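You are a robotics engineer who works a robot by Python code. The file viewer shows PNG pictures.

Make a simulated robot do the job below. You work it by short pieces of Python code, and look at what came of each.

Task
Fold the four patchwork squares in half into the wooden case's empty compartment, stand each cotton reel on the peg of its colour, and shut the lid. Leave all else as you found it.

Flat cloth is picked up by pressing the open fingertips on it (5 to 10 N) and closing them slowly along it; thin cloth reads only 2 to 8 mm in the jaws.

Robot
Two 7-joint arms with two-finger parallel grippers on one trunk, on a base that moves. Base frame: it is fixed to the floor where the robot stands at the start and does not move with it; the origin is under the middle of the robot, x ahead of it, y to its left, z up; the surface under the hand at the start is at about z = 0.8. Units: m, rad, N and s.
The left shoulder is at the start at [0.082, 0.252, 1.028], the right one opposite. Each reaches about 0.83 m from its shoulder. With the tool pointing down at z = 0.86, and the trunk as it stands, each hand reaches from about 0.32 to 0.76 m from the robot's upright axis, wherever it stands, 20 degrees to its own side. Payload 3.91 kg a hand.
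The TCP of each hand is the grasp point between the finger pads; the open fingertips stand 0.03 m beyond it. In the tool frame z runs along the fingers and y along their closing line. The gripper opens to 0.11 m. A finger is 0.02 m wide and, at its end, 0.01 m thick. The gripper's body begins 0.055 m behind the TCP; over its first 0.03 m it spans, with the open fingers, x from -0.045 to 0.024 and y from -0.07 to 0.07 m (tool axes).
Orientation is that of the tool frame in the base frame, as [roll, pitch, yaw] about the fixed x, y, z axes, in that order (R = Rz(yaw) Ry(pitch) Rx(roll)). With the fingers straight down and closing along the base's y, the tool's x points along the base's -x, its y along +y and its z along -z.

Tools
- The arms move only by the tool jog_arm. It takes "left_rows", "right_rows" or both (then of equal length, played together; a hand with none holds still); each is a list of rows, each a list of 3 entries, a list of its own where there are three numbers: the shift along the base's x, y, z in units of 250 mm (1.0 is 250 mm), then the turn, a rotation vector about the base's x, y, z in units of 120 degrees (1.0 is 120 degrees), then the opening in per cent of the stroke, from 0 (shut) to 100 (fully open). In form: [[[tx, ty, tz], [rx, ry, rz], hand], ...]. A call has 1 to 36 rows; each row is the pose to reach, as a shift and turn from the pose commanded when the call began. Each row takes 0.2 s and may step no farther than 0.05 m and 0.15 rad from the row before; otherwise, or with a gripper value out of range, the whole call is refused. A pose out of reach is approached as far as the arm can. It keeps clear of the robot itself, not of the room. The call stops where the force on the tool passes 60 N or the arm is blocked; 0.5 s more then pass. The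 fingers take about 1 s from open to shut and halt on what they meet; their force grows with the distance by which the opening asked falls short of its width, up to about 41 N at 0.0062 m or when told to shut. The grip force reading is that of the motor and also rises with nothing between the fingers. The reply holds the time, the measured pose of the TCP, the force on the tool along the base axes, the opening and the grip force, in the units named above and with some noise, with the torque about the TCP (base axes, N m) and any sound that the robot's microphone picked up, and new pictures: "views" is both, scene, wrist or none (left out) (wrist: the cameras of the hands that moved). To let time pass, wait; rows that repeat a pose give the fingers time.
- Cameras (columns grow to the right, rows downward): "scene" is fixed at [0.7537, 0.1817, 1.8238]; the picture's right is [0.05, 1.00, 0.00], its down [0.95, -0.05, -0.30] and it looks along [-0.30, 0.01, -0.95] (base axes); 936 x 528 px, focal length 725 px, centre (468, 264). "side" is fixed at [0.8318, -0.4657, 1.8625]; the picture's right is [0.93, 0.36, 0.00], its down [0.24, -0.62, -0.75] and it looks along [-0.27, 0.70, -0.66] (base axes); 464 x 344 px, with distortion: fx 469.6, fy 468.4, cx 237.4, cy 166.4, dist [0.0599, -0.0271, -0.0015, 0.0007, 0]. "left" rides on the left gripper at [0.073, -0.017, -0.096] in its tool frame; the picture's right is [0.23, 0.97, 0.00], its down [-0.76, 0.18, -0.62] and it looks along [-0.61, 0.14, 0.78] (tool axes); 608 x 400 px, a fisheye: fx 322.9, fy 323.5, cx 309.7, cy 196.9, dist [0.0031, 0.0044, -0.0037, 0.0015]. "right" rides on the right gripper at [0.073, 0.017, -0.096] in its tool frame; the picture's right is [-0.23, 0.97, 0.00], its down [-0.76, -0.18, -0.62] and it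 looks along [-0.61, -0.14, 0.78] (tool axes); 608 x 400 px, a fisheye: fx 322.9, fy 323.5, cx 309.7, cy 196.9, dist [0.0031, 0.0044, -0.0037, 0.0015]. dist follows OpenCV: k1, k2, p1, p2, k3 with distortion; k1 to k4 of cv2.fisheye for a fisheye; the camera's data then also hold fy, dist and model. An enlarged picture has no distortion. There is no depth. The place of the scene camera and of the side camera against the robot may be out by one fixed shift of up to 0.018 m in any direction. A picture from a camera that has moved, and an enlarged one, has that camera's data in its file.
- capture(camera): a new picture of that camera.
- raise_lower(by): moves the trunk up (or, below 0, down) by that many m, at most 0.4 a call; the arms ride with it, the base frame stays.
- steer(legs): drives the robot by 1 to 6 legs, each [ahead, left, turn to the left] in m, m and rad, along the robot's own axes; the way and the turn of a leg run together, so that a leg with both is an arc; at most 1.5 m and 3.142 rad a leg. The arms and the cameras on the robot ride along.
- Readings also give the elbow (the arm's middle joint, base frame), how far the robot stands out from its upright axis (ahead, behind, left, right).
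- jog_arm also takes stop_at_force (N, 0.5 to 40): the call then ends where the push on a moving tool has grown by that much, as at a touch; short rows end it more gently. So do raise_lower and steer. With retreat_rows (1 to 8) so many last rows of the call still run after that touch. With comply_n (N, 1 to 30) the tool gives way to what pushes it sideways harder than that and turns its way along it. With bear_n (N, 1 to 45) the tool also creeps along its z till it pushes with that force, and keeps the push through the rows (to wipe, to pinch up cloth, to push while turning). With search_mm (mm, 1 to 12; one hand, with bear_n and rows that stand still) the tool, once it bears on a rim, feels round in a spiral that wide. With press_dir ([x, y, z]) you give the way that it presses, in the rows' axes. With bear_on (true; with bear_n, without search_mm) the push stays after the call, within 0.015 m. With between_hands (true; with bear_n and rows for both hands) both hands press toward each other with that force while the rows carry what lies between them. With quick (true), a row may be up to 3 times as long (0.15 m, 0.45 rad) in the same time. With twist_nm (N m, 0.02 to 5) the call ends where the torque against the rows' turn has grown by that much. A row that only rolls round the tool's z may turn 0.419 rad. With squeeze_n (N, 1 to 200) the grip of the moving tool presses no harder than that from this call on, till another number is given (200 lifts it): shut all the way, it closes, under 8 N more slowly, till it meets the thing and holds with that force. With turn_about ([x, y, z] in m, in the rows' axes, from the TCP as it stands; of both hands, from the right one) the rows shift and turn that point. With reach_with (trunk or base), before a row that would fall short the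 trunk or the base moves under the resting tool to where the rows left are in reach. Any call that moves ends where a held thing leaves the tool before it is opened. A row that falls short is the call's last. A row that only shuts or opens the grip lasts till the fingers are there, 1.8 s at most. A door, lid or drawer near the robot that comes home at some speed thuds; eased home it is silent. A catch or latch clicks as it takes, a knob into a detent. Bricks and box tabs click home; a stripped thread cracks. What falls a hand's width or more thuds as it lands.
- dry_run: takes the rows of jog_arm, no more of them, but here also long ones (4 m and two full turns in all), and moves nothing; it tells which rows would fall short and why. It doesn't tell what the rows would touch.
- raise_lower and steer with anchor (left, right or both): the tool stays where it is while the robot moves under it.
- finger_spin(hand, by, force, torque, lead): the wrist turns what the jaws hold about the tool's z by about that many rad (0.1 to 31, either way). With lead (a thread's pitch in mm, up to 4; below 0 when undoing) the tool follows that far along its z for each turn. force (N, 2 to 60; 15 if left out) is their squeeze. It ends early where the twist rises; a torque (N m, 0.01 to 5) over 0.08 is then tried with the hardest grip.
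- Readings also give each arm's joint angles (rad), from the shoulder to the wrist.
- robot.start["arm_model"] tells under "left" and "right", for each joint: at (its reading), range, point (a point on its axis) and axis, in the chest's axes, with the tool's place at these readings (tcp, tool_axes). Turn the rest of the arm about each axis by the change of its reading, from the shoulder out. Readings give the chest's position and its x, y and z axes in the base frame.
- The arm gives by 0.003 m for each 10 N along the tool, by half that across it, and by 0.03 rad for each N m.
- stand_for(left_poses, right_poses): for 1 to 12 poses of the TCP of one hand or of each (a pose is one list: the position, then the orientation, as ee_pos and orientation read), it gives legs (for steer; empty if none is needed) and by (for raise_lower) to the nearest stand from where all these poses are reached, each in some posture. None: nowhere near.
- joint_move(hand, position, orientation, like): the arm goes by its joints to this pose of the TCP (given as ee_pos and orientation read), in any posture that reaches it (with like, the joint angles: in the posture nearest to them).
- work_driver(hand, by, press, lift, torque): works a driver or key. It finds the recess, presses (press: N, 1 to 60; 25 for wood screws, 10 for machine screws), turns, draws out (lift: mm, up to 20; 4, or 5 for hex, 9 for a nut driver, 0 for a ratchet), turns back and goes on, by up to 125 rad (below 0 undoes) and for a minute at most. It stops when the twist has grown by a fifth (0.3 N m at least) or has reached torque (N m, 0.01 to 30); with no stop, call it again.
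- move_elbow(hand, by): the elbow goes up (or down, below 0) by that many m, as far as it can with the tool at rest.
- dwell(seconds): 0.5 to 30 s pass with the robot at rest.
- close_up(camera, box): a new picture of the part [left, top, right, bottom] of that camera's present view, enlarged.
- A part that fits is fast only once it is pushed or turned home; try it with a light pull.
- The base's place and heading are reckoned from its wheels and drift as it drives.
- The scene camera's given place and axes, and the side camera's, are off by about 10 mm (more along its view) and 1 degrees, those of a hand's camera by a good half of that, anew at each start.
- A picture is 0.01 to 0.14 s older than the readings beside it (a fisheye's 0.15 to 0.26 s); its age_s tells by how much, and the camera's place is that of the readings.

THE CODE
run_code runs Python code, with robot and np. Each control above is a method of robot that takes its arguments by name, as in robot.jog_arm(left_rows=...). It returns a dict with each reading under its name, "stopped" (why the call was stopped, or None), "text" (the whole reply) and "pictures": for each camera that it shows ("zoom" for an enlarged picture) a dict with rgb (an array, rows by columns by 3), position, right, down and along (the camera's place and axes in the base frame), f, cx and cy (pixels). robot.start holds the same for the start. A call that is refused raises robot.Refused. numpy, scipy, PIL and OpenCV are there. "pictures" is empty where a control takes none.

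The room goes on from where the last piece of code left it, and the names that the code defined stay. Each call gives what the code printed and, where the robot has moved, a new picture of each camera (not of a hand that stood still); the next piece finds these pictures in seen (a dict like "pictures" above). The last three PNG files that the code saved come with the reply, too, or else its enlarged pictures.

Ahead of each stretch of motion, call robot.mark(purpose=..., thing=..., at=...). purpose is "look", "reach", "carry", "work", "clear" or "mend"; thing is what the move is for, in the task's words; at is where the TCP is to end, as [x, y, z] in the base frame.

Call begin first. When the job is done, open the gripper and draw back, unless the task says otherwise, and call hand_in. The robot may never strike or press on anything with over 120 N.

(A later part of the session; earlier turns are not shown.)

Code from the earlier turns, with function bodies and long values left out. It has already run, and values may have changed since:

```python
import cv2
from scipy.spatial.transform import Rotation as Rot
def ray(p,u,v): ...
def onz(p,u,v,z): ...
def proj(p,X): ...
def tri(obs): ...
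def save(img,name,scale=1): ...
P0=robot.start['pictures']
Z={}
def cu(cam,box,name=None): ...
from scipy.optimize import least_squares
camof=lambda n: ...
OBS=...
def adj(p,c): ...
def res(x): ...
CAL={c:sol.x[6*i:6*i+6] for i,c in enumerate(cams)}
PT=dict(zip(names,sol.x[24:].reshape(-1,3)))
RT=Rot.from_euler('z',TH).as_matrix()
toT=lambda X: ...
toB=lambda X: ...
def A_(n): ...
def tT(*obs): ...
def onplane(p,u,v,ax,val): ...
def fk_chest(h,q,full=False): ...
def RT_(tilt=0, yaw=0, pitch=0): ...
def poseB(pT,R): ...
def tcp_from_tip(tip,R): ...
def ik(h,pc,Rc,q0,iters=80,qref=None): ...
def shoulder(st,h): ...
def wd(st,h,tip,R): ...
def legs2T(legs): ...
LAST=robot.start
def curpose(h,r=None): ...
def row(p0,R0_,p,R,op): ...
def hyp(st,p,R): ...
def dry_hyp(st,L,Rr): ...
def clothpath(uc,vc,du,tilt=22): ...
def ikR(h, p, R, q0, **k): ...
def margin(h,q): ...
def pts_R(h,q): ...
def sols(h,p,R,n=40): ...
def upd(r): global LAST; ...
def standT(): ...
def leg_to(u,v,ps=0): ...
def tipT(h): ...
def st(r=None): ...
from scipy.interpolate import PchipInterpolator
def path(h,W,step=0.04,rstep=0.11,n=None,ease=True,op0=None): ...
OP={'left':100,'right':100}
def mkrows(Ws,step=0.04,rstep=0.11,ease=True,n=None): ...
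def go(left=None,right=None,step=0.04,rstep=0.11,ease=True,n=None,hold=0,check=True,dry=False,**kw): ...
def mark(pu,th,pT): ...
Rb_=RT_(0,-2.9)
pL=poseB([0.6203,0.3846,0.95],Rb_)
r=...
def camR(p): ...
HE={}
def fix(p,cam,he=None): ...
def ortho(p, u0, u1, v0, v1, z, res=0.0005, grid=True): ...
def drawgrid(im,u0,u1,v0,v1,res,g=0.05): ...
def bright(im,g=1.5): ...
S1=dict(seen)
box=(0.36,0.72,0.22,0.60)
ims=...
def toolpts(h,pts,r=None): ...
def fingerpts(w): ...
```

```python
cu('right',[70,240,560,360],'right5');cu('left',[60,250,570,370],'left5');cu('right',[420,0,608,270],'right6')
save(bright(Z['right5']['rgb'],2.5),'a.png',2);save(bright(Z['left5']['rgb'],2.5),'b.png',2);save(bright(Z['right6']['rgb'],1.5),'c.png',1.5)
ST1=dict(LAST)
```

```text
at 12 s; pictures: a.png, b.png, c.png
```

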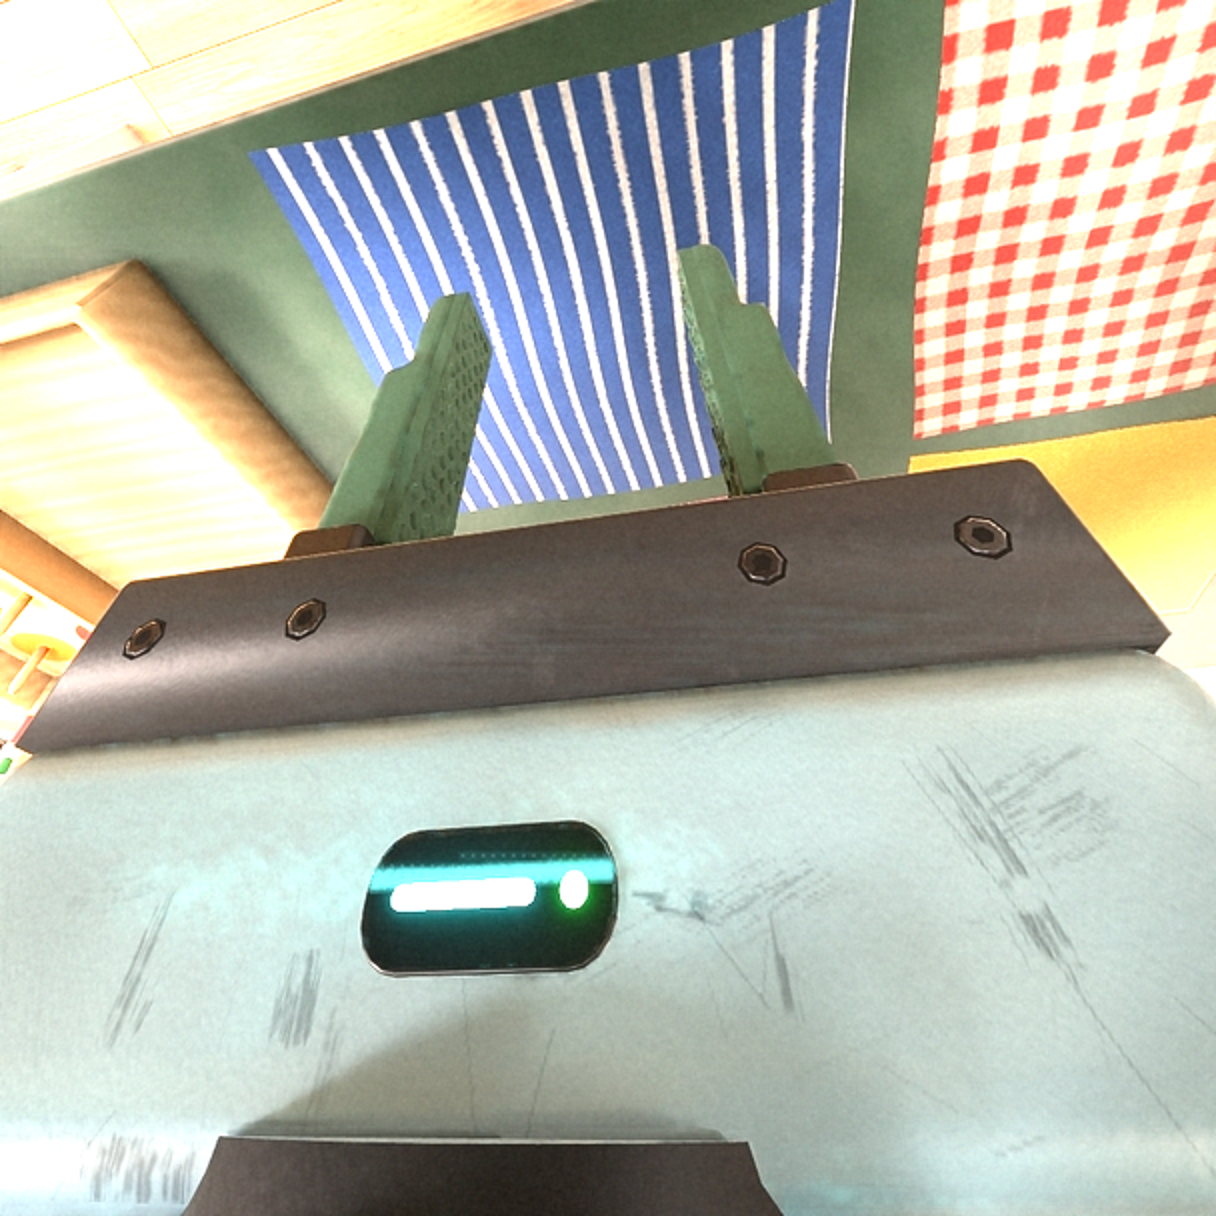

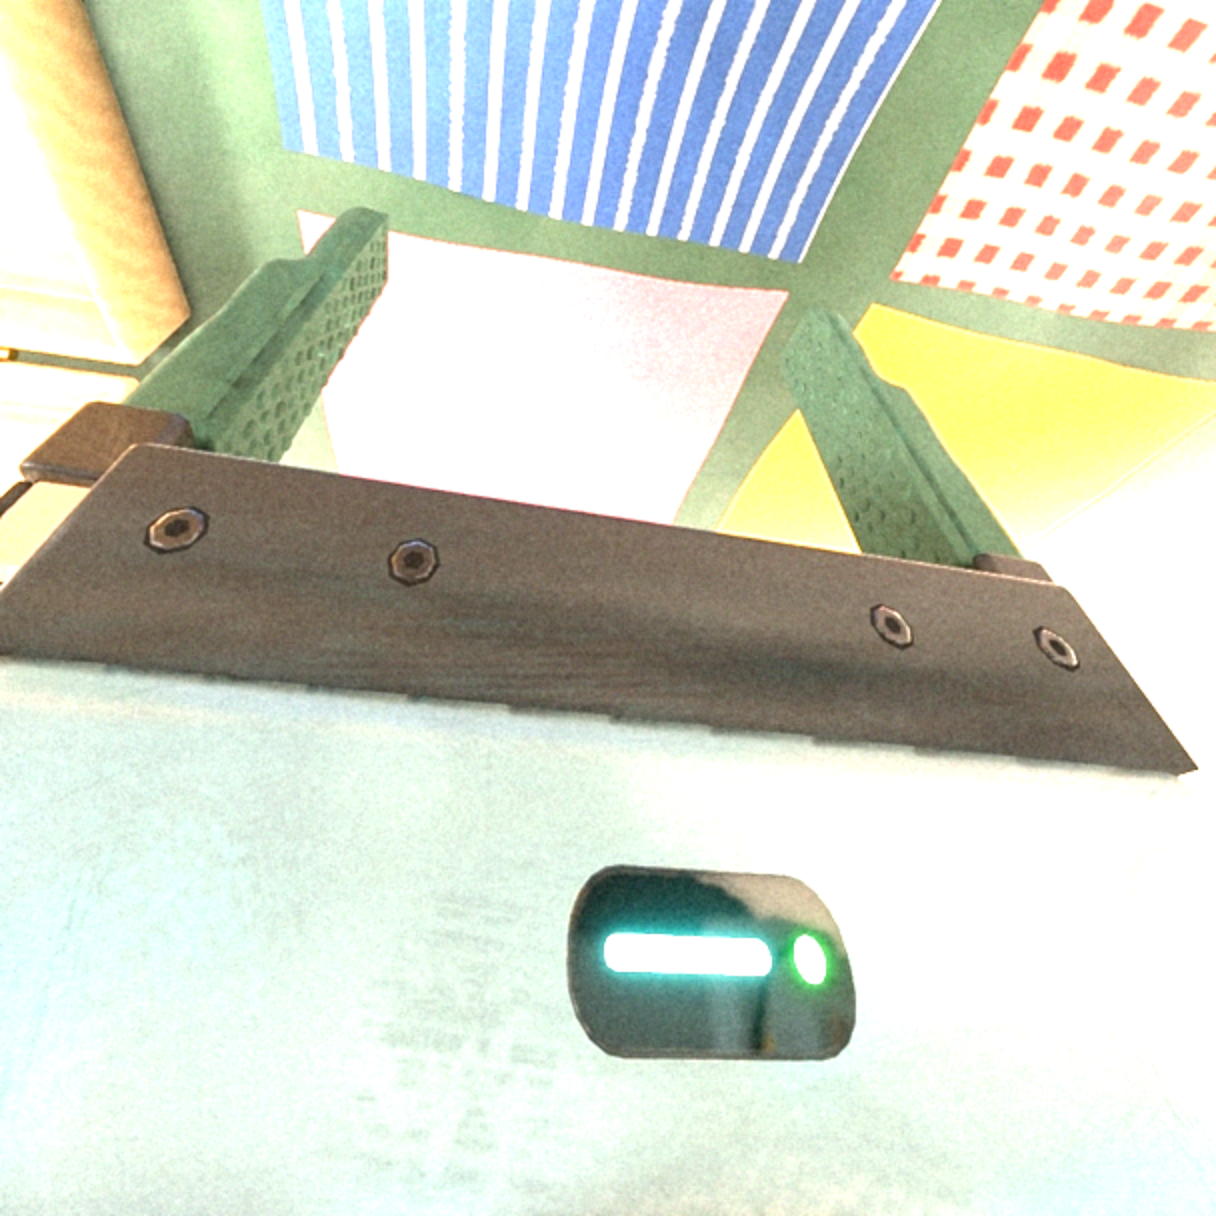

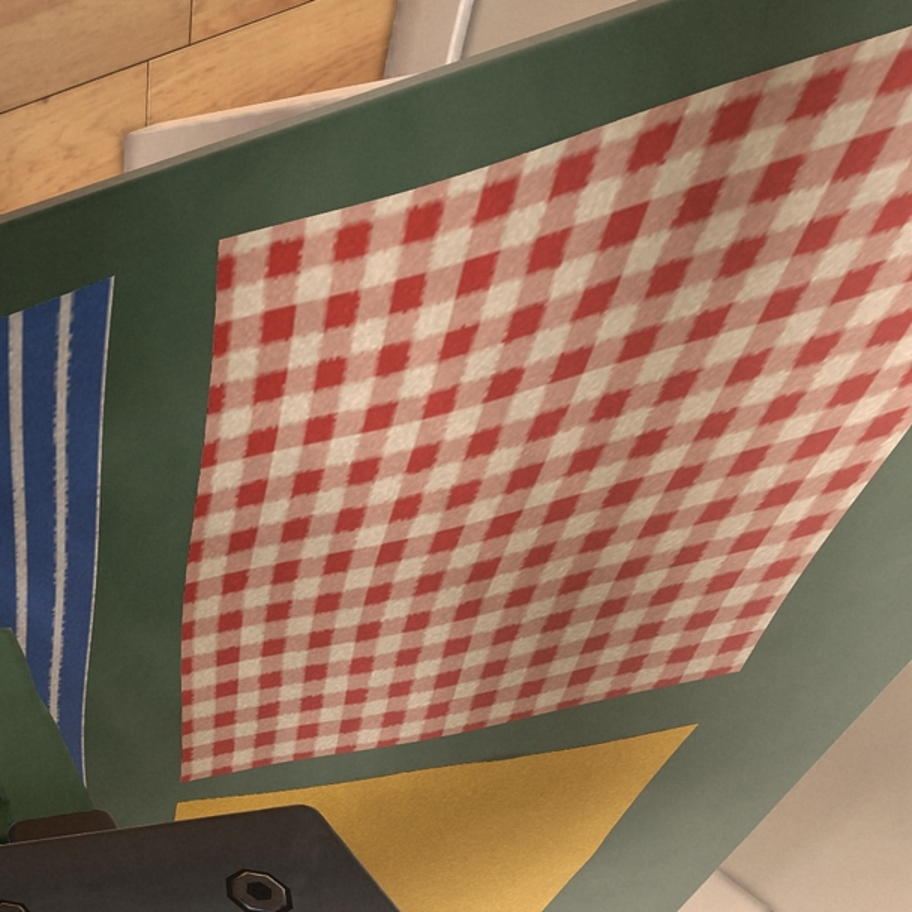

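```python
PICSET={n:0 for n in Z if n in('left1','left2','right1','right2')}
for n in('right3','left3','right4','left4','right5','left5','right6'):PICSET[n]=1
SETS={0:dict(r=robot.start,stand=0),1:dict(r=ST1,stand=1)}
def addobs(k,*o):OBS.setdefault(k,[]).extend(o)
addobs('b_nr',('right3',60,231));addobs('b_nl',('right3',537,106),('right6',114/1.5,276/1.5))
addobs('r_nr',('right6',219/1.5,240/1.5));addobs('r_fr',('right6',181/1.5,781/1.5),('left3',492,403))
addobs('r_fl',('right6',741/1.5,671/1.5));addobs('y_nl',('right6',698/1.5,724/1.5));addobs('y_nr',('right6',177/1.5,802/1.5),('left3',475,422))
addobs('b_fr',('left3',56,311));addobs('b_fl',('left3',425,392));addobs('p_nr',('left3',66,355));addobs('p_nl',('left3',416,413))
# tool features: (pic,u,v,kind,sign)
TOBS=[('right4',127.5,297.5,'fn',-1),('right4',166,395,'ff',-1),('right4',466,231,'fn',1),
('left4',96,232.5,'fn',-1),('left4',96,300,'ff',-1),('left4',516,326.5,'fn',1),('left4',483,380,'ff',1),
('right5',72,319,'s2',-1),('right5',153,309.5,'s1',-1),('right5',381.3,282,'s1',1),('right5',492,268.5,'s2',1),
('left5',88.3,264.5,'s2',-1),('left5',206.7,281,'s1',-1),('left5',446,313,'s1',1),('left5',528.5,324,'s2',1),
('right5',286.7,444.7,'led',0),('left5',405,479.5,'led',0)]
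def movepic(p,R,t):
    q=dict(p);q['position']=R@np.array(p['position'])+t
    for k in('right','down','along'):q[k]=R@np.array(p[k])
    return q
def driftRT(d,c):
    R=Rot.from_euler('z',d[2]).as_matrix();c=np.array([c[0],c[1],0]);return R,c-R@c+[d[0],d[1],0]
def runBA(verbose=True):
    global CAL,HE,PT,DRIFT,ARME,TG
    names=list(OBS);sets=sorted({(PICSET[n],camof(n)) for k in OBS for n,_,_ in OBS[k] if n in PICSET});stands=sorted({SETS[s]['stand'] for s,_ in sets}-{0})
    def unpack(x):
        i=0;cal={'scene':x[0:6],'side':x[6:12]};he={'left':x[12:18],'right':x[18:24]};tg=x[24:34];i=34
        ae={};dr={0:np.zeros(3)}
        for s in sets:ae[s]=x[i:i+6];i+=6
        for s in stands:dr[s]=x[i:i+3];i+=3
        return cal,he,tg,ae,dr,x[i:].reshape(-1,3)
    def world(n,cal,he,ae,dr):
        c=camof(n)
        if c in cal:return adj(Z[n],cal[c])
        s=PICSET[n];p=fix(Z[n],c,he[c]);e=ae[(s,c)];tcp=np.array(SETS[s]['r'][c+'_ee_pos']);R=Rot.from_rotvec(e[3:]).as_matrix()
        p=movepic(p,R,tcp-R@tcp+e[:3]);return movepic(p,*driftRT(dr[SETS[s]['stand']],SETS[s]['r']['robot x, y, heading']))
    bypic={}
    for i,k in enumerate(names):
        for n,u,v in OBS[k]:bypic.setdefault(n,[]).append((i,u,v))
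    bypic={n:np.array(a) for n,a in bypic.items()}
    cl_=[i for i,k in enumerate(names) if k[1:2]=='_'];cs=[names.index(k) for k in 'ABCD'];ds=[i for i,k in enumerate(names) if k in DISC]
    def res(x):
        cal,he,tg,ae,dr,X=unpack(x);r=[]
        for n,a in bypic.items():r+=list((proj(world(n,cal,he,ae,dr),X[a[:,0].astype(int)])-a[:,1:]).ravel()/1.0)
        for n,u,v,k,sg in TOBS:
            c=camof(n);rr=SETS[PICSET[n]]['r'];w=rr[c+'_grip_width']/2+tg[9]
            pt={'fn':[tg[0],sg*w,tg[1]],'ff':[-tg[0],sg*w,tg[1]],'s1':[tg[2],sg*tg[3],tg[5]],'s2':[tg[2],sg*tg[4],tg[5]],'led':tg[6:9]}[k]
            pc=TPOSE[c];X_=np.array(pt)
            r+=list((proj(fix({**Z[n],**pc},c,he[c]),X_)[0]-[u,v])/(2.0 if k[0]=='f' else 0.7))
        for c in cal:r+=list(cal[c][:3]/0.012)+list(cal[c][3:]/0.015)
        for c in he:r+=list(he[c][:3]/0.004)+list(he[c][3:]/0.008)
        for s in sets:r+=list(ae[s][:3]/0.002)+list(ae[s][3:]/0.004)
        for s in stands:r+=list(dr[s]/[0.02,0.02,0.03])
        r+=[(tg[0]-0.01)/0.0005,(tg[1]-0.03)/0.001,tg[9]/0.0005]+list((tg[2:9]-TG0[2:9])/0.02)
        for I in(cl_,cs,ds):r+=list((X[I,2]-X[I,2].mean())/0.0005)
        return np.array(r)
    x0=np.r_[CAL['scene'],CAL['side'],HE['left'],HE['right'],TG,np.concatenate([ARME.get(s,np.zeros(6)) for s in sets]),np.concatenate([DRIFT.get(s,np.zeros(3)) for s in stands]),np.array([PT[k] for k in names]).ravel()]
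    sol=least_squares(res,x0,loss='soft_l1',x_scale=0.01,max_nfev=40)
    cal,he,TG,ARME,DRIFT,X=unpack(sol.x);CAL.update(cal);HE=he;PT.update(dict(zip(names,X)))
    if verbose:
        print('rms',np.sqrt(np.mean(sol.fun**2)),np.abs(sol.fun).max());print(cal,he,TG,sep='\n');print('arm',ARME);print('drift',DRIFT)
    return sol
DISC=['black','pink','purple','blue','green','yellow','red','orange']
# nominal camera pose in the tool frame, averaged from the told data
TPOSE={}
for c in('left','right'):
    acc=[]
    for p,rr in((P0[c],robot.start),(Z[c+'3'],ST1),(S1[c],ST1)):
        tp,tR=curpose(c,rr);acc.append(np.r_[tR.T@(p['position']-tp),tR.T@p['right'],tR.T@p['down'],tR.T@p['along']])
    print(np.array(acc));a=np.mean(acc,0);TPOSE[c]=dict(position=a[:3],right=a[3:6],down=a[6:9],along=a[9:12])
TG0=np.array([0.01,0.03,0.02,0.03,0.052,-0.06,0.024,0.01,-0.1,0]);TG=TG0.copy();ARME={};DRIFT={}
sol=runBA()
for k in PT:print(k,toT(PT[k]))
```

```text
[[ 0.0726 -0.0167 -0.0963  0.2265  0.974   0.0009 -0.7617  0.1777 -0.6232 -0.6071  0.1404  0.7821]
 [ 0.0726 -0.0172 -0.0962  0.2263  0.974   0.001  -0.7614  0.1775 -0.6235 -0.6075  0.1404  0.7818]
 [ 0.0726 -0.0172 -0.0962  0.2263  0.974   0.001  -0.7614  0.1775 -0.6235 -0.6075  0.1404  0.7818]]
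[[ 0.0725  0.0156 -0.0958 -0.2276  0.9738  0.0006 -0.761  -0.1776 -0.6238 -0.6075 -0.1425  0.7815]
 [ 0.0723  0.0154 -0.0959 -0.2277  0.9738  0.0008 -0.762  -0.1777 -0.6228 -0.6063 -0.1424  0.7823]
 [ 0.0723  0.0154 -0.0959 -0.2277  0.9738  0.0008 -0.762  -0.1777 -0.6228 -0.6063 -0.1424  0.7823]]
rms 0.5939904495674435 3.6218984667286236
{'scene': array([-0.0004,  0.0032, -0.0298,  0.0014,  0.0101, -0.0039]), 'side': array([ 0.0006,  0.0038, -0.0039,  0.0004, -0.0083,  0.0028])}
{'left': array([-0.0029, -0.0039,  0.0057,  0.0015, -0.0058, -0.0135]), 'right': array([ 0.0026, -0.004 , -0.0027,  0.0044,  0.007 , -0.0078])}
[ 0.0097  0.0296  0.0227  0.0252  0.046  -0.0629  0.0241  0.0065 -0.0869  0.0005]
arm {(0, 'left'): array([ 0.0002,  0.0011, -0.002 , -0.0029, -0.0007,  0.0047]), (0, 'right'): array([-0.0001, -0.0015,  0.0016,  0.0072,  0.0006, -0.003 ]), (1, 'left'): array([-0.0002, -0.0008, -0.001 , -0.0009, -0.0004, -0.0005]), (1, 'right'): array([0.0001, 0.0009, 0.002 , 0.0013, 0.001 , 0.0009])}
drift {0: array([0., 0., 0.]), 1: array([-0.0043,  0.0079,  0.0013])}
A [ 0.4234 -0.184   0.8434]
B [0.4208 0.1892 0.8431]
C [0.7492 0.1893 0.8434]
D [ 0.7518 -0.1805  0.8434]
b_nr [0.3922 0.2681 0.8006]
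b_nl [0.4022 0.5162 0.8006]
b_fl [0.6519 0.5047 0.8008]
b_fr [0.6431 0.2571 0.8008]
p_nr [0.6731 0.2579 0.8005]
p_nl [0.6697 0.506  0.8006]
r_nr [0.4013 0.5476 0.8006]
r_fr [0.6513 0.5543 0.8006]
r_fl [0.6437 0.8026 0.8007]
y_nr [0.6681 0.5527 0.8007]
y_nl [0.6776 0.8012 0.8007]
y_fl [0.9291 0.7921 0.8006]
p_fr [0.9225 0.2584 0.8007]
black [ 0.4757 -0.1401  0.8167]
pink [ 0.4755 -0.0744  0.8168]
purple [ 0.5498 -0.1396  0.8168]
blue [ 0.5497 -0.0737  0.8167]
green [ 0.624  -0.139   0.8166]
yellow [ 0.6234 -0.0733  0.8166]
red [ 0.6977 -0.0729  0.8166]
orange [ 0.6978 -0.1386  0.8167]
Ry [ 0.4794 -0.3577  0.8546]
Rpu [ 0.5593 -0.2413  0.8541]
Rb [ 0.5979 -0.3949  0.8544]
Rr [ 0.8014 -0.2376  0.8537]
at 12 s; pictures: none, as the robot has not moved
```

```python
def zT(p,c,u,v,z):return toT(onz(fix(p,c),u,v,z))
print('plinth',zT(Z['right6'],'right',125/1.5,135/1.5,0.03),zT(Z['right6'],'right',415/1.5,75/1.5,0.03),zT(Z['right6'],'right',385/1.5,78/1.5,0.0),zT(Z['right6'],'right',125/1.5,165/1.5,0.0))
def tablemask(im):
    f=cv2.GaussianBlur(im.astype(np.float32),(0,0),1.2);r,g,b=f[...,0],f[...,1],f[...,2];s=r+g+b+1e-3
    return (g>r*1.03)&(g>b*1.06)
def edges(p,c,uc,vc,us,z=0.801):
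    u0,v0,res=uc-0.17,vc-0.17,0.0005
    im=ortho(fix(p,c),u0,uc+0.17,v0,vc+0.17,z,res,False);m=~tablemask(im)&(im.sum(2)>15);out=[]
    for u in us:
        rw=m[int((u-u0)/res)];lo=[i for i in range(40,140) if not rw[i-6:i].any() and rw[i:i+6].all()];hi=[i for i in range(540,640) if rw[i-6:i].all() and not rw[i:i+6].any()]
        a=v0+(lo[-1]-.5)*res if lo else np.nan;b=v0+(hi[0]-.5)*res if hi else np.nan
        out.append((u,a,b,(a+b)/2,b-a))
    return np.array(out),drawgrid(bright(im),u0,uc+0.17,v0,vc+0.17,res)
e,i1=edges(S1['right'],'right',0.525,0.38,[0.41,0.42,0.43,0.44,0.46]);print(e)
e,i2=edges(S1['left'],'left',0.525,0.38,[0.585,0.60,0.62,0.635]);print(e)
e,i3=edges(P0['scene'],'scene',0.525,0.38,np.arange(0.41,0.64,0.03));print(e)
for k,n,u,v,c in(('nr','right3',60,231,'right'),('nl','right3',537,106,'right'),('fr','left3',56,311,'left'),('fl','left3',425,392,'left')):print(k,zT(Z[n],c,u,v,0.801))
save(np.hstack([i1,i2]),'o.png')
```

```text
plinth [0.4105 0.7893 0.03  ] [0.4454 1.1047 0.03  ] [0.4415 1.092  0.    ] [0.4417 0.8009 0.    ]
[[0.41   0.2562 0.5038 0.38   0.2475]
 [0.42   0.2557 0.5028 0.3792 0.247 ]
 [0.43   0.2552 0.5018 0.3785 0.2465]
 [0.44   0.2542 0.5012 0.3777 0.247 ]
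 [0.46   0.2527 0.5008 0.3768 0.248 ]]
[[0.585  0.2472 0.4958 0.3715 0.2485]
 [0.6    0.2472 0.4948 0.371  0.2475]
 [0.62   0.2472 0.4942 0.3707 0.247 ]
 [0.635  0.2467 0.4942 0.3705 0.2475]]
[[0.41   0.2657 0.5152 0.3905 0.2495]
 [0.44   0.2642 0.5128 0.3885 0.2485]
 [0.47   0.2617 0.5118 0.3868 0.25  ]
 [0.5    0.2582 0.5102 0.3842 0.252 ]
 [0.53   0.2557 0.5082 0.382  0.2525]
 [0.56   0.2552 0.5058 0.3805 0.2505]
 [0.59   0.2552 0.5038 0.3795 0.2485]
 [0.62   0.2557 0.5032 0.3795 0.2475]]
nr [0.3919 0.2592 0.801 ]
nl [0.4021 0.505  0.801 ]
fr [0.6449 0.2475 0.801 ]
fl [0.6537 0.4963 0.801 ]
at 12 s; pictures: o.png
```

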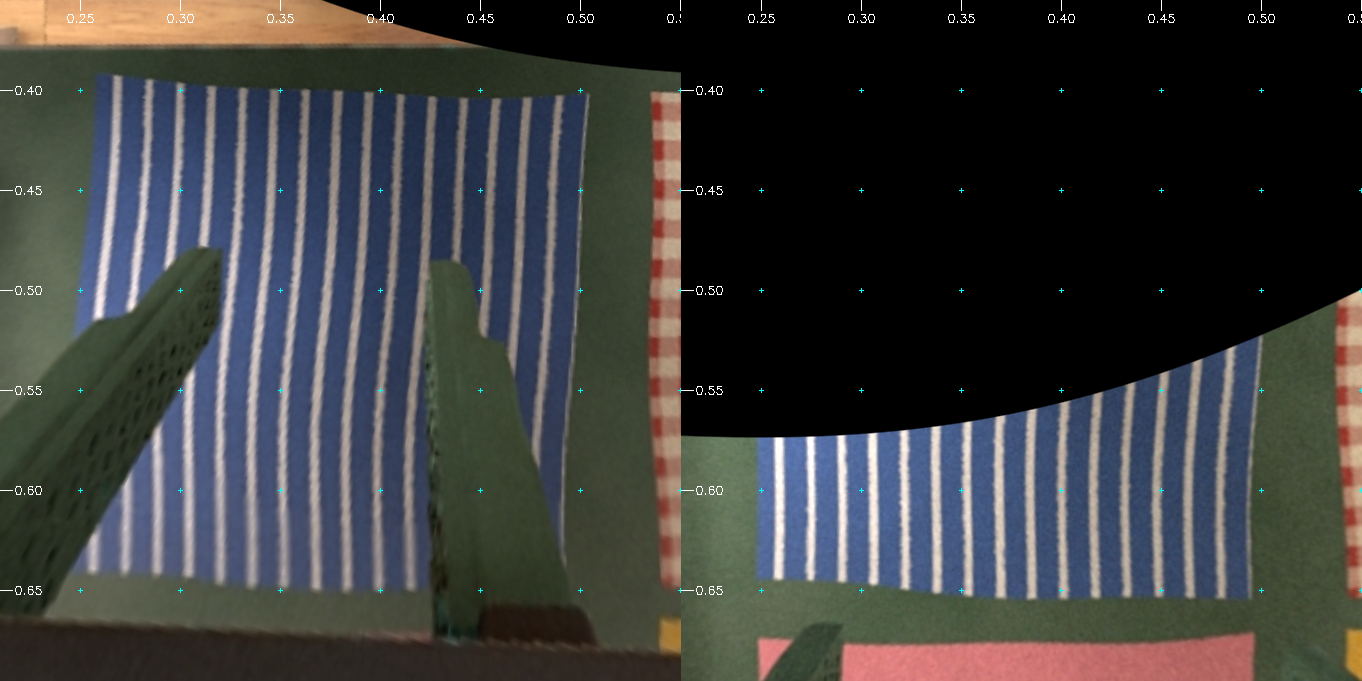

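```python
Rb_=RT_(0,-2.4)
mark('reach','blue striped patchwork square',[0.431,0.3785,0.831])
r=go(left=[([0.621,0.3707,0.85],Rb_,48),([0.621,0.3707,0.808],Rb_,48)],right=[([0.431,0.3785,0.85],Rb_,48),([0.431,0.3785,0.808],Rb_,48)],step=0.03);st(r)
def still(ops,hands=('left','right'),**kw):
    r=upd(robot.jog_arm(**{h+'_rows':[[[0,0,0],[0,0,0],float(o)] for o in ops] for h in hands},**kw))
    for h in hands:OP[h]=ops[-1]
    return r
mark('work','blue striped patchwork square',[0.431,0.3785,0.831])
r=still([48]*6,bear_n=7);st(r);print(r['text'])
```

```text
stopped: None | t 13.4
stand [ 0.0715  0.3254 -0.5844] out [0.6, 0.32, 0.39, 0.32] chest [-0.01, 0.3515, 1.0398]
left tip [0.6215 0.3698 0.8078] rot [ 0.2 -0.1 -2.7] F [-0.1  0.3  0. ] w 0.0526 g 0.2 q [ 2.26  0.3  -1.7   1.5   1.67 -1.48  1.15]
right tip [0.4312 0.3785 0.8079] rot [-0.  -0.1 -2.1] F [0.2 0.1 0.1] w 0.052 g 0.2 q [ 2.48  0.03 -1.83  1.93 -1.36  1.24 -1.29]
stopped: None | t 14.7
stand [ 0.0715  0.3255 -0.5844] out [0.6, 0.32, 0.39, 0.32] chest [-0.0104, 0.3513, 1.0397]
left tip [0.6212 0.3699 0.8021] rot [-0.  -0.2 -2.7] F [0.3 1.5 6.4] w 0.0526 g 0.0 q [ 2.25  0.3  -1.7   1.5   1.66 -1.46  1.15]
right tip [0.4311 0.3783 0.8006] rot [-0.1 -0.2 -2.1] F [ 0.3 -0.3  8.2] w 0.052 g 0.1 q [ 2.46  0.03 -1.84  1.93 -1.37  1.23 -1.29]
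time: 14.7
left_ee_pos: [0.4108, 0.5948, 0.8321]
left_orientation: [-3.141, 0.003, -2.759]
left_ft_force: [-0.4, 1.5, 6.4]
left_mean force: [-0.2, 0.78, 4.04]
left_wrist_torque: [-0.1, -0.01, -0.02]
left_grip_width: 0.0526
left_grasp_force: 0.0
left_joint angles: [2.25, 0.3, -1.705, 1.501, 1.655, -1.464, 1.148]
left_elbow: [0.17, 0.7862, 1.0511]
right_ee_pos: [0.2344, 0.5234, 0.8306]
right_orientation: [-3.14, 0.004, -2.749]
right_ft_force: [0.4, -0.2, 8.2]
right_mean force: [0.28, 0.01, 3.23]
right_wrist_torque: [-0.14, -0.04, 0.01]
right_grip_width: 0.052
right_grasp_force: 0.1
right_joint angles: [2.463, 0.028, -1.843, 1.927, -1.374, 1.23, -1.286]
right_elbow: [0.3941, 0.278, 1.1178]
left joints allow a turn about the tool's z of: [4.014, -2.094]
right joints allow a turn about the tool's z of: [4.363, -1.745]
trunk travel left (down, up): [-0.289, 0.226]
robot x, y, heading: [-0.0704, 0.3257, 0.419]
stands out: [0.6, 0.32, 0.39, 0.32]
chest position: [-0.0104, 0.3513, 1.0397]
chest axes: [[0.7545, 0.3402, -0.5613], [-0.411, 0.9116, 0.0], [0.5117, 0.2306, 0.8276]]
at 15 s; pictures: scene, right, left, side
```

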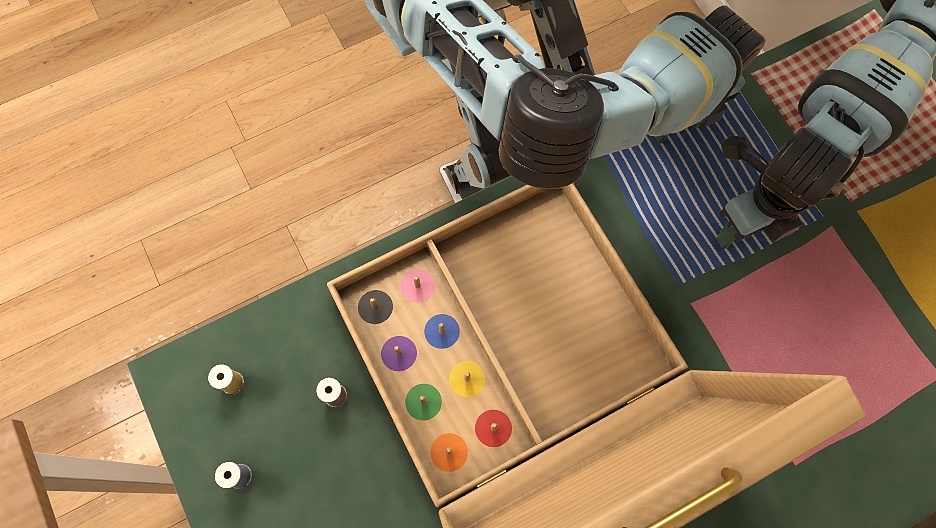

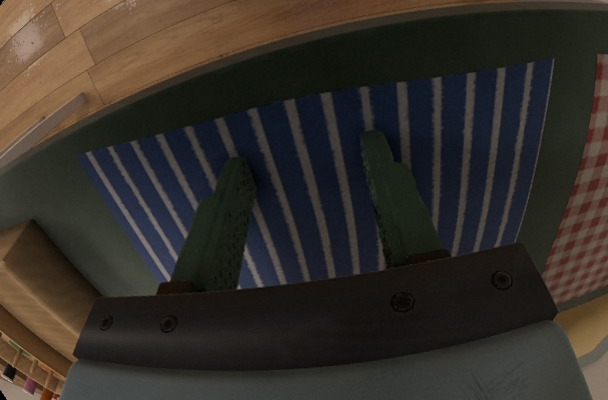

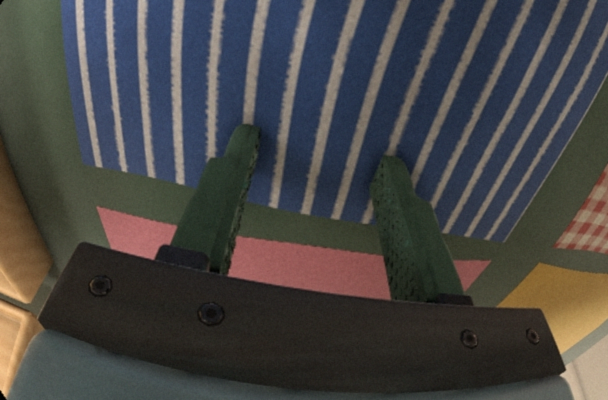

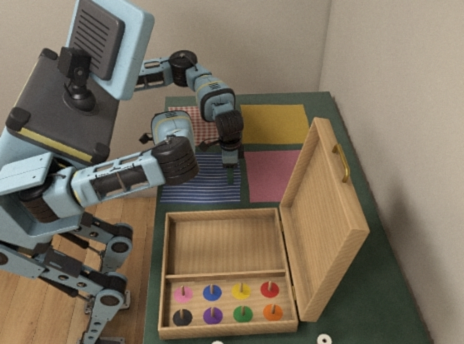

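```python
mark('work','blue striped patchwork square',[0.431,0.3785,0.831])
r=still([42,36,30,24,18,12,6,0,0,0],bear_n=7);st(r)
cu('right',[130,30,530,300],'t1');cu('left',[130,30,530,300],'t2');
```

```text
stopped: None | t 18.5
stand [ 0.0715  0.3255 -0.5844] out [0.59, 0.32, 0.39, 0.32] chest [-0.0106, 0.3516, 1.0397]
left tip [0.6209 0.3707 0.8025] rot [-0.  -0.4 -2.6] F [-0.7  2.1  7. ] w 0.0061 g 33.1 q [ 2.25  0.3  -1.7   1.51  1.65 -1.47  1.16]
right tip [0.4314 0.3799 0.8008] rot [ 0.6 -0.  -2.4] F [0.2 2.3 6.5] w 0.0017 g 40.7 q [ 2.46  0.04 -1.84  1.93 -1.38  1.22 -1.28]
at 19 s; pictures: scene, right, left, side, 076_zoom.png, 077_zoom.png
```

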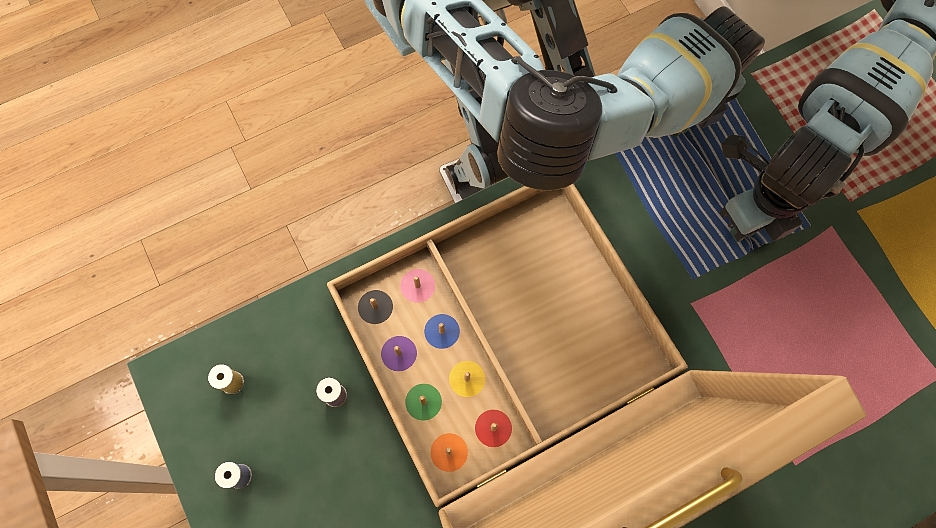

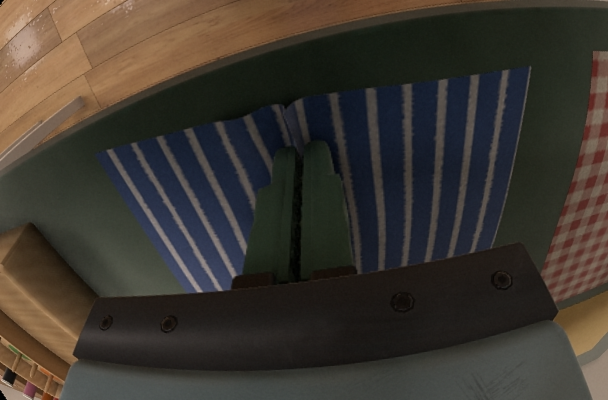

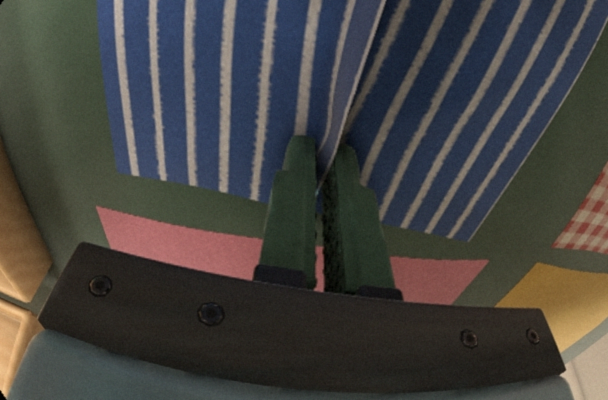

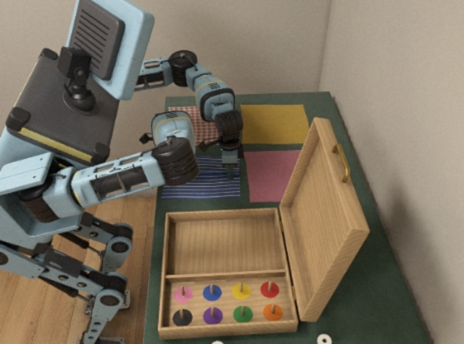

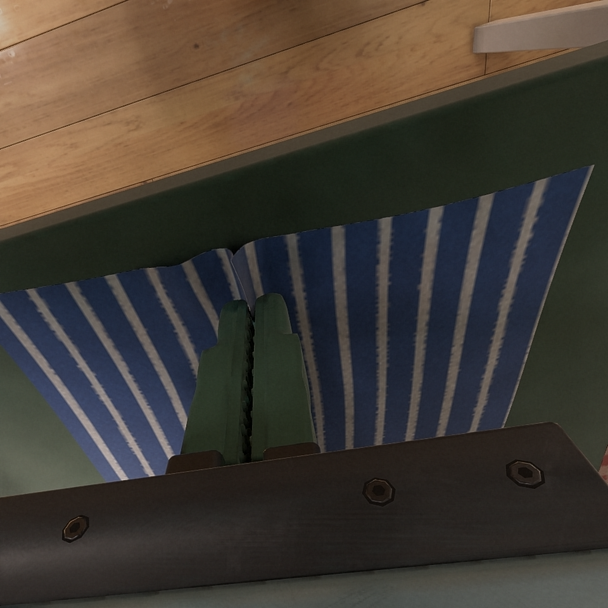

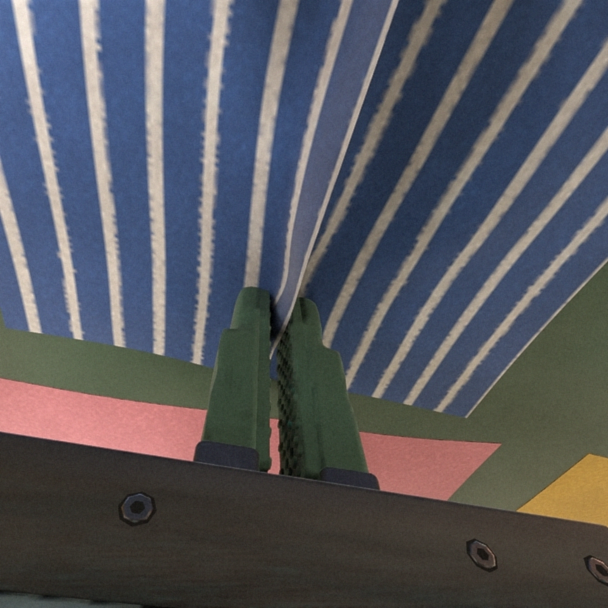

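```python
p=cu('right',[230,80,370,220],'t1');save(bright(p['rgb'],2.2),'a.png',1.5)
p=cu('side',[150,130,260,215],'t2');save(bright(p['rgb'],1.3),'b.png',2)
e,i1=edges(seen['right'],'right',0.525,0.38,[0.41,0.42,0.43,0.44,0.46]);print(e)
e,i2=edges(seen['left'],'left',0.525,0.38,[0.585,0.60,0.62,0.635]);print(e)
save(np.hstack([i1,i2]),'o.png')
```

```text
[[0.41   0.2757 0.4928 0.3842 0.217 ]
 [0.42   0.2752 0.4912 0.3832 0.216 ]
 [0.43   0.2752 0.4898 0.3825 0.2145]
 [0.44   0.2747 0.4888 0.3818 0.214 ]
 [0.46   0.2732 0.4878 0.3805 0.2145]]
[[0.585  0.2687    nan    nan    nan]
 [0.6    0.2692    nan    nan    nan]
 [0.62   0.2697    nan    nan    nan]
 [0.635  0.2697    nan    nan    nan]]
at 19 s; pictures: a.png, b.png, o.png
```

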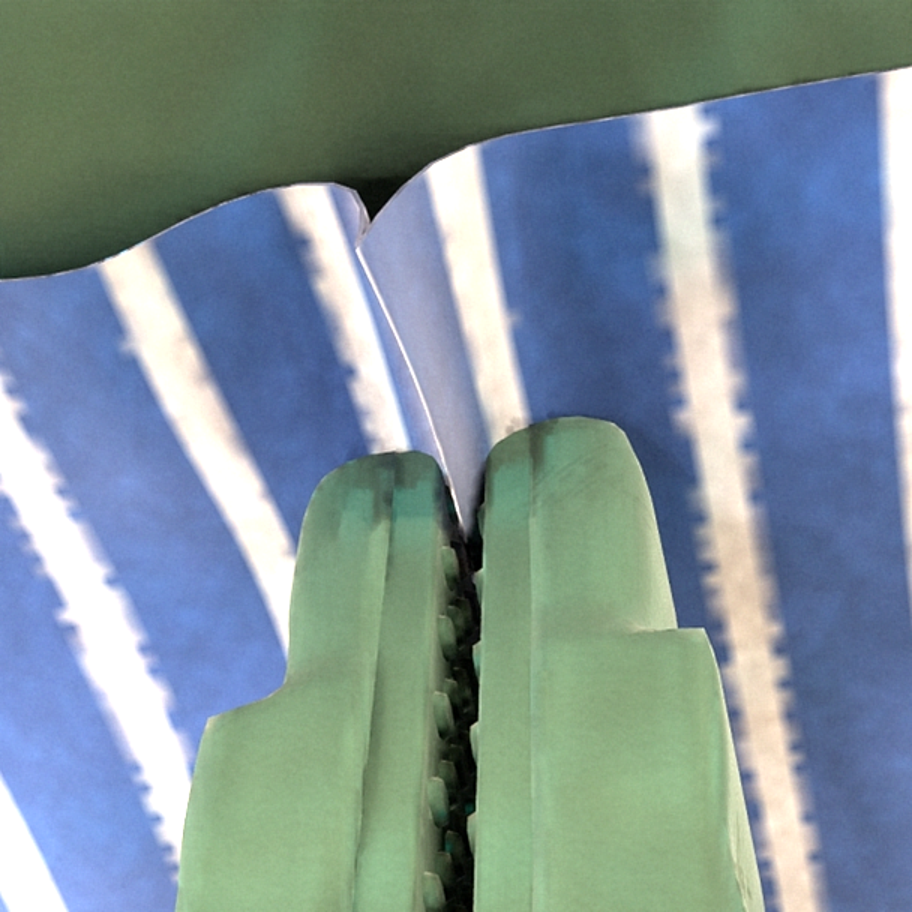

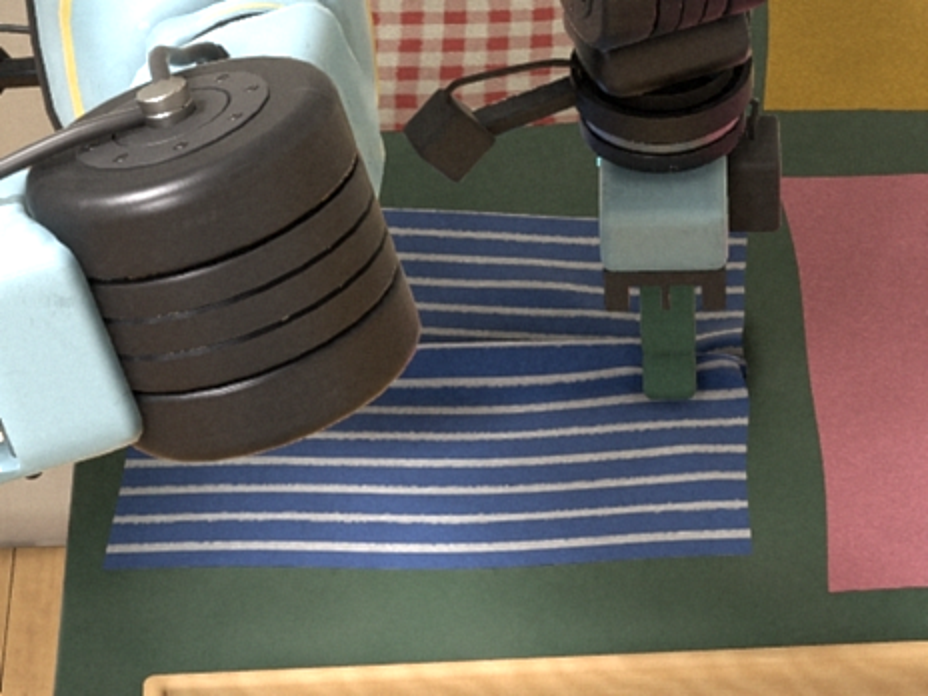

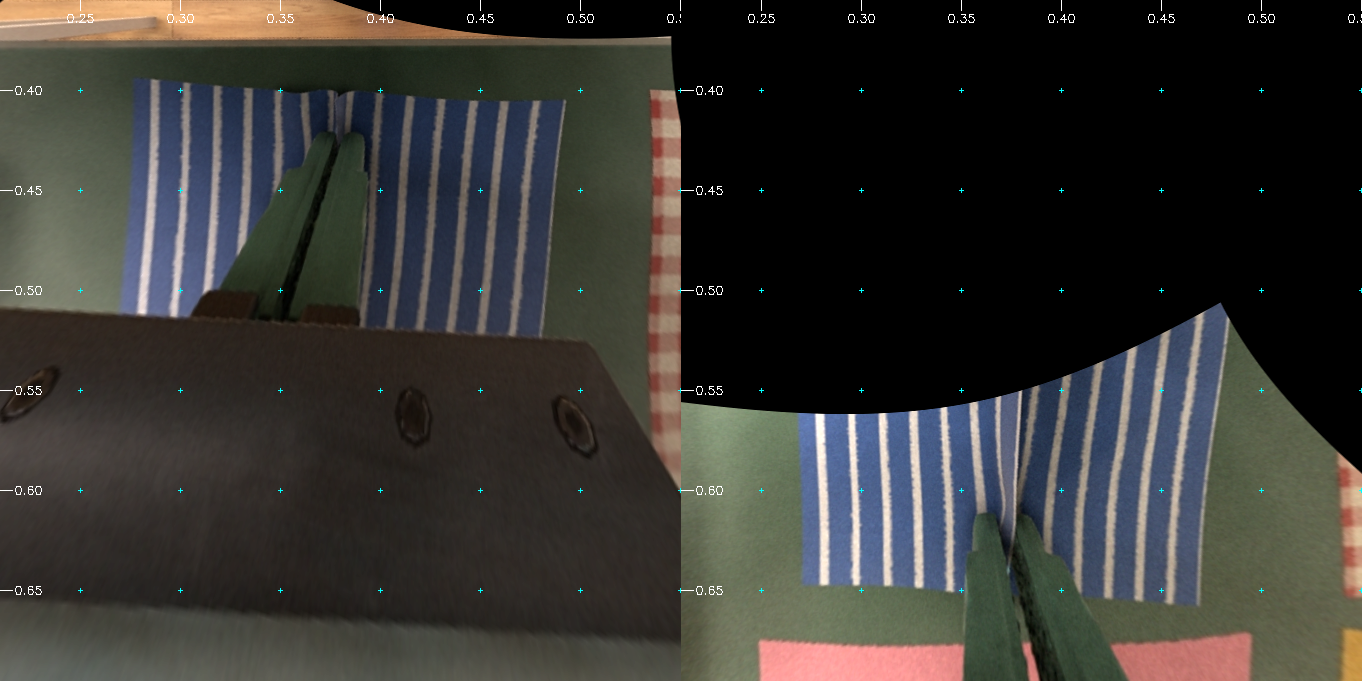

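```python
mark('carry','blue striped patchwork square',[0.44,0.46,0.975])
sep=np.linalg.norm((tipT('left')-tipT('right'))[:2]);print(sep)
Rt=RT_(22,-0.6)
L=[([0.621,0.371,0.86],RT_(0,-2.4),0),([0.625,0.39,0.925],RT_(8,-1.5),0),([0.445+sep,0.458,0.95],Rt,0)]
Rr=[([0.4314,0.380,0.859],RT_(0,-2.4),0),([0.4353,0.395,0.924],RT_(8,-1.5),0),([0.445,0.46,0.949],Rt,0)]
r=go(left=L,right=Rr,step=0.022,rstep=0.07,hold=2);st(r)
p=cu('side',[140,110,270,215],'t2');save(bright(p['rgb'],1.3),'b.png',2)
p=cu('scene',[600,60,900,300],'t1');save(bright(p['rgb'],1.3),'a.png')
```

```text
0.1896958228188329
stopped: None | t 21.2
stand [ 0.0715  0.3254 -0.5844] out [0.61, 0.32, 0.38, 0.32] chest [-0.0099, 0.3516, 1.0394]
left tip [0.635  0.458  0.9463] rot [21.9  0.3 -0.6] F [-0.4 -0.  -0.1] w 0.002 g 15.8 q [ 2.57  0.26 -1.81  1.37  1.79 -1.87  1.03]
right tip [0.4449 0.4584 0.9458] rot [21.6 -0.2 -0.6] F [ 0.7  0.  -0.2] w 0.0017 g 40.9 q [ 2.54  0.09 -1.54  1.82 -1.27  1.17 -1.39]
at 22 s; pictures: scene, right, left, side, b.png, a.png
```

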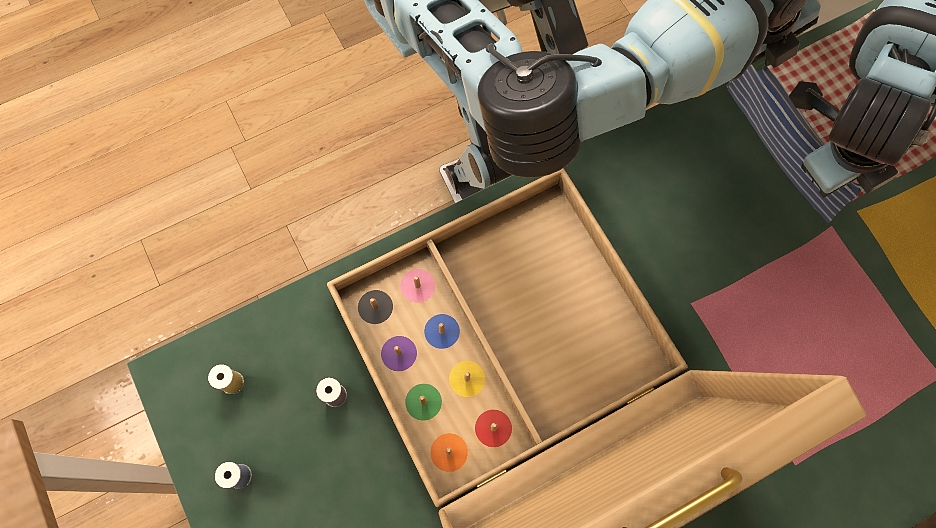

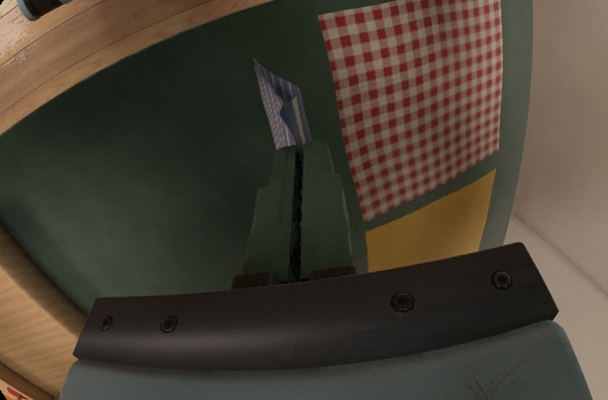

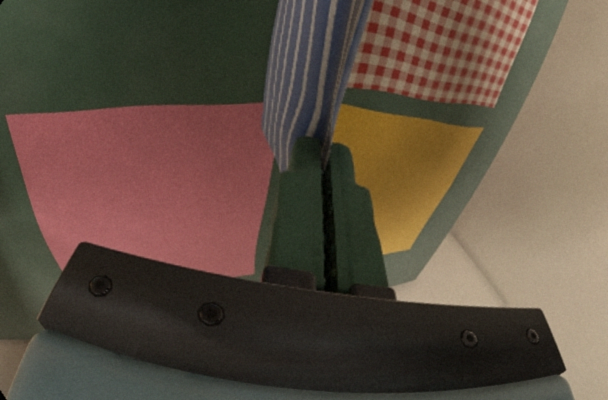

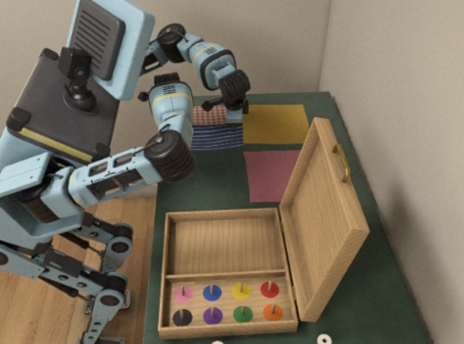

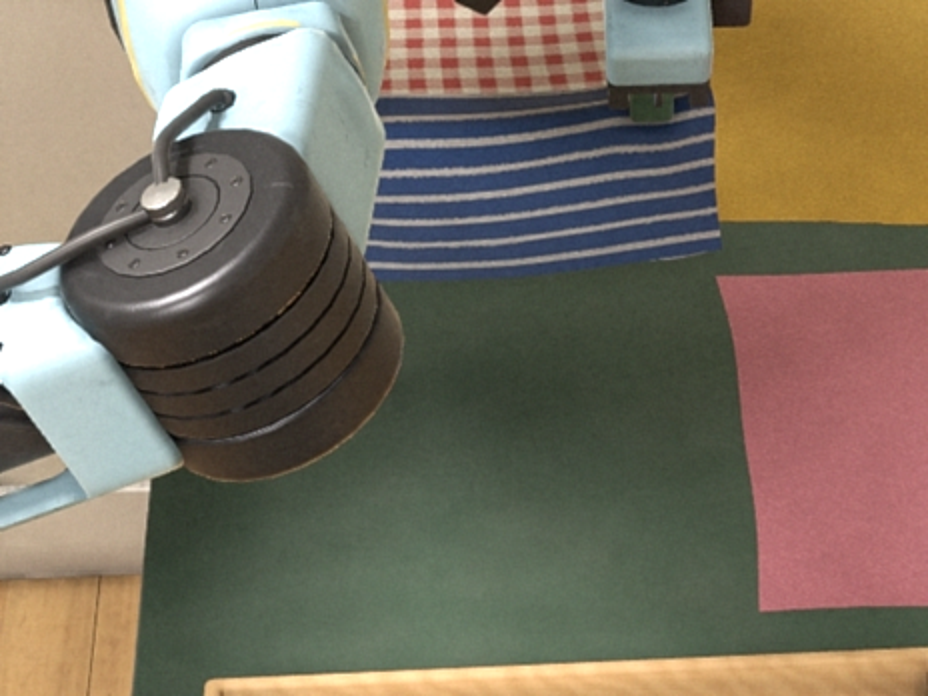

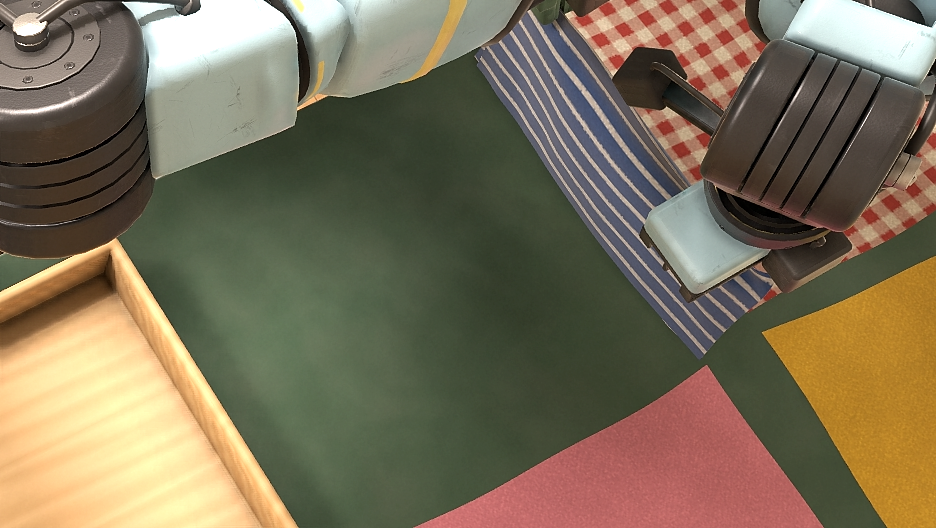

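```python
Z['side9']=Z['t2'];Z['scene9']=Z['t1']
print('far bottom corner',tT(('side9',721/2,250/2),('scene9',702,358)))
p=cu('right',[220,40,350,170],'t1');save(bright(p['rgb'],2.5),'a.png',1.5)
print(onplane(fix(seen['right'],'right'),253,58,0,0.411), onplane(A_('scene9'),474,56,0,0.411))
r=robot.capture(camera='left');print(r['text'])
```

```text
far bottom corner (array([0.669 , 0.4783, 0.8421]), array([0.0004, 0.0004]))
[0.411  0.4655 0.848 ] [0.411  0.4831 0.8265]
taken
at 22 s; pictures: a.png
```

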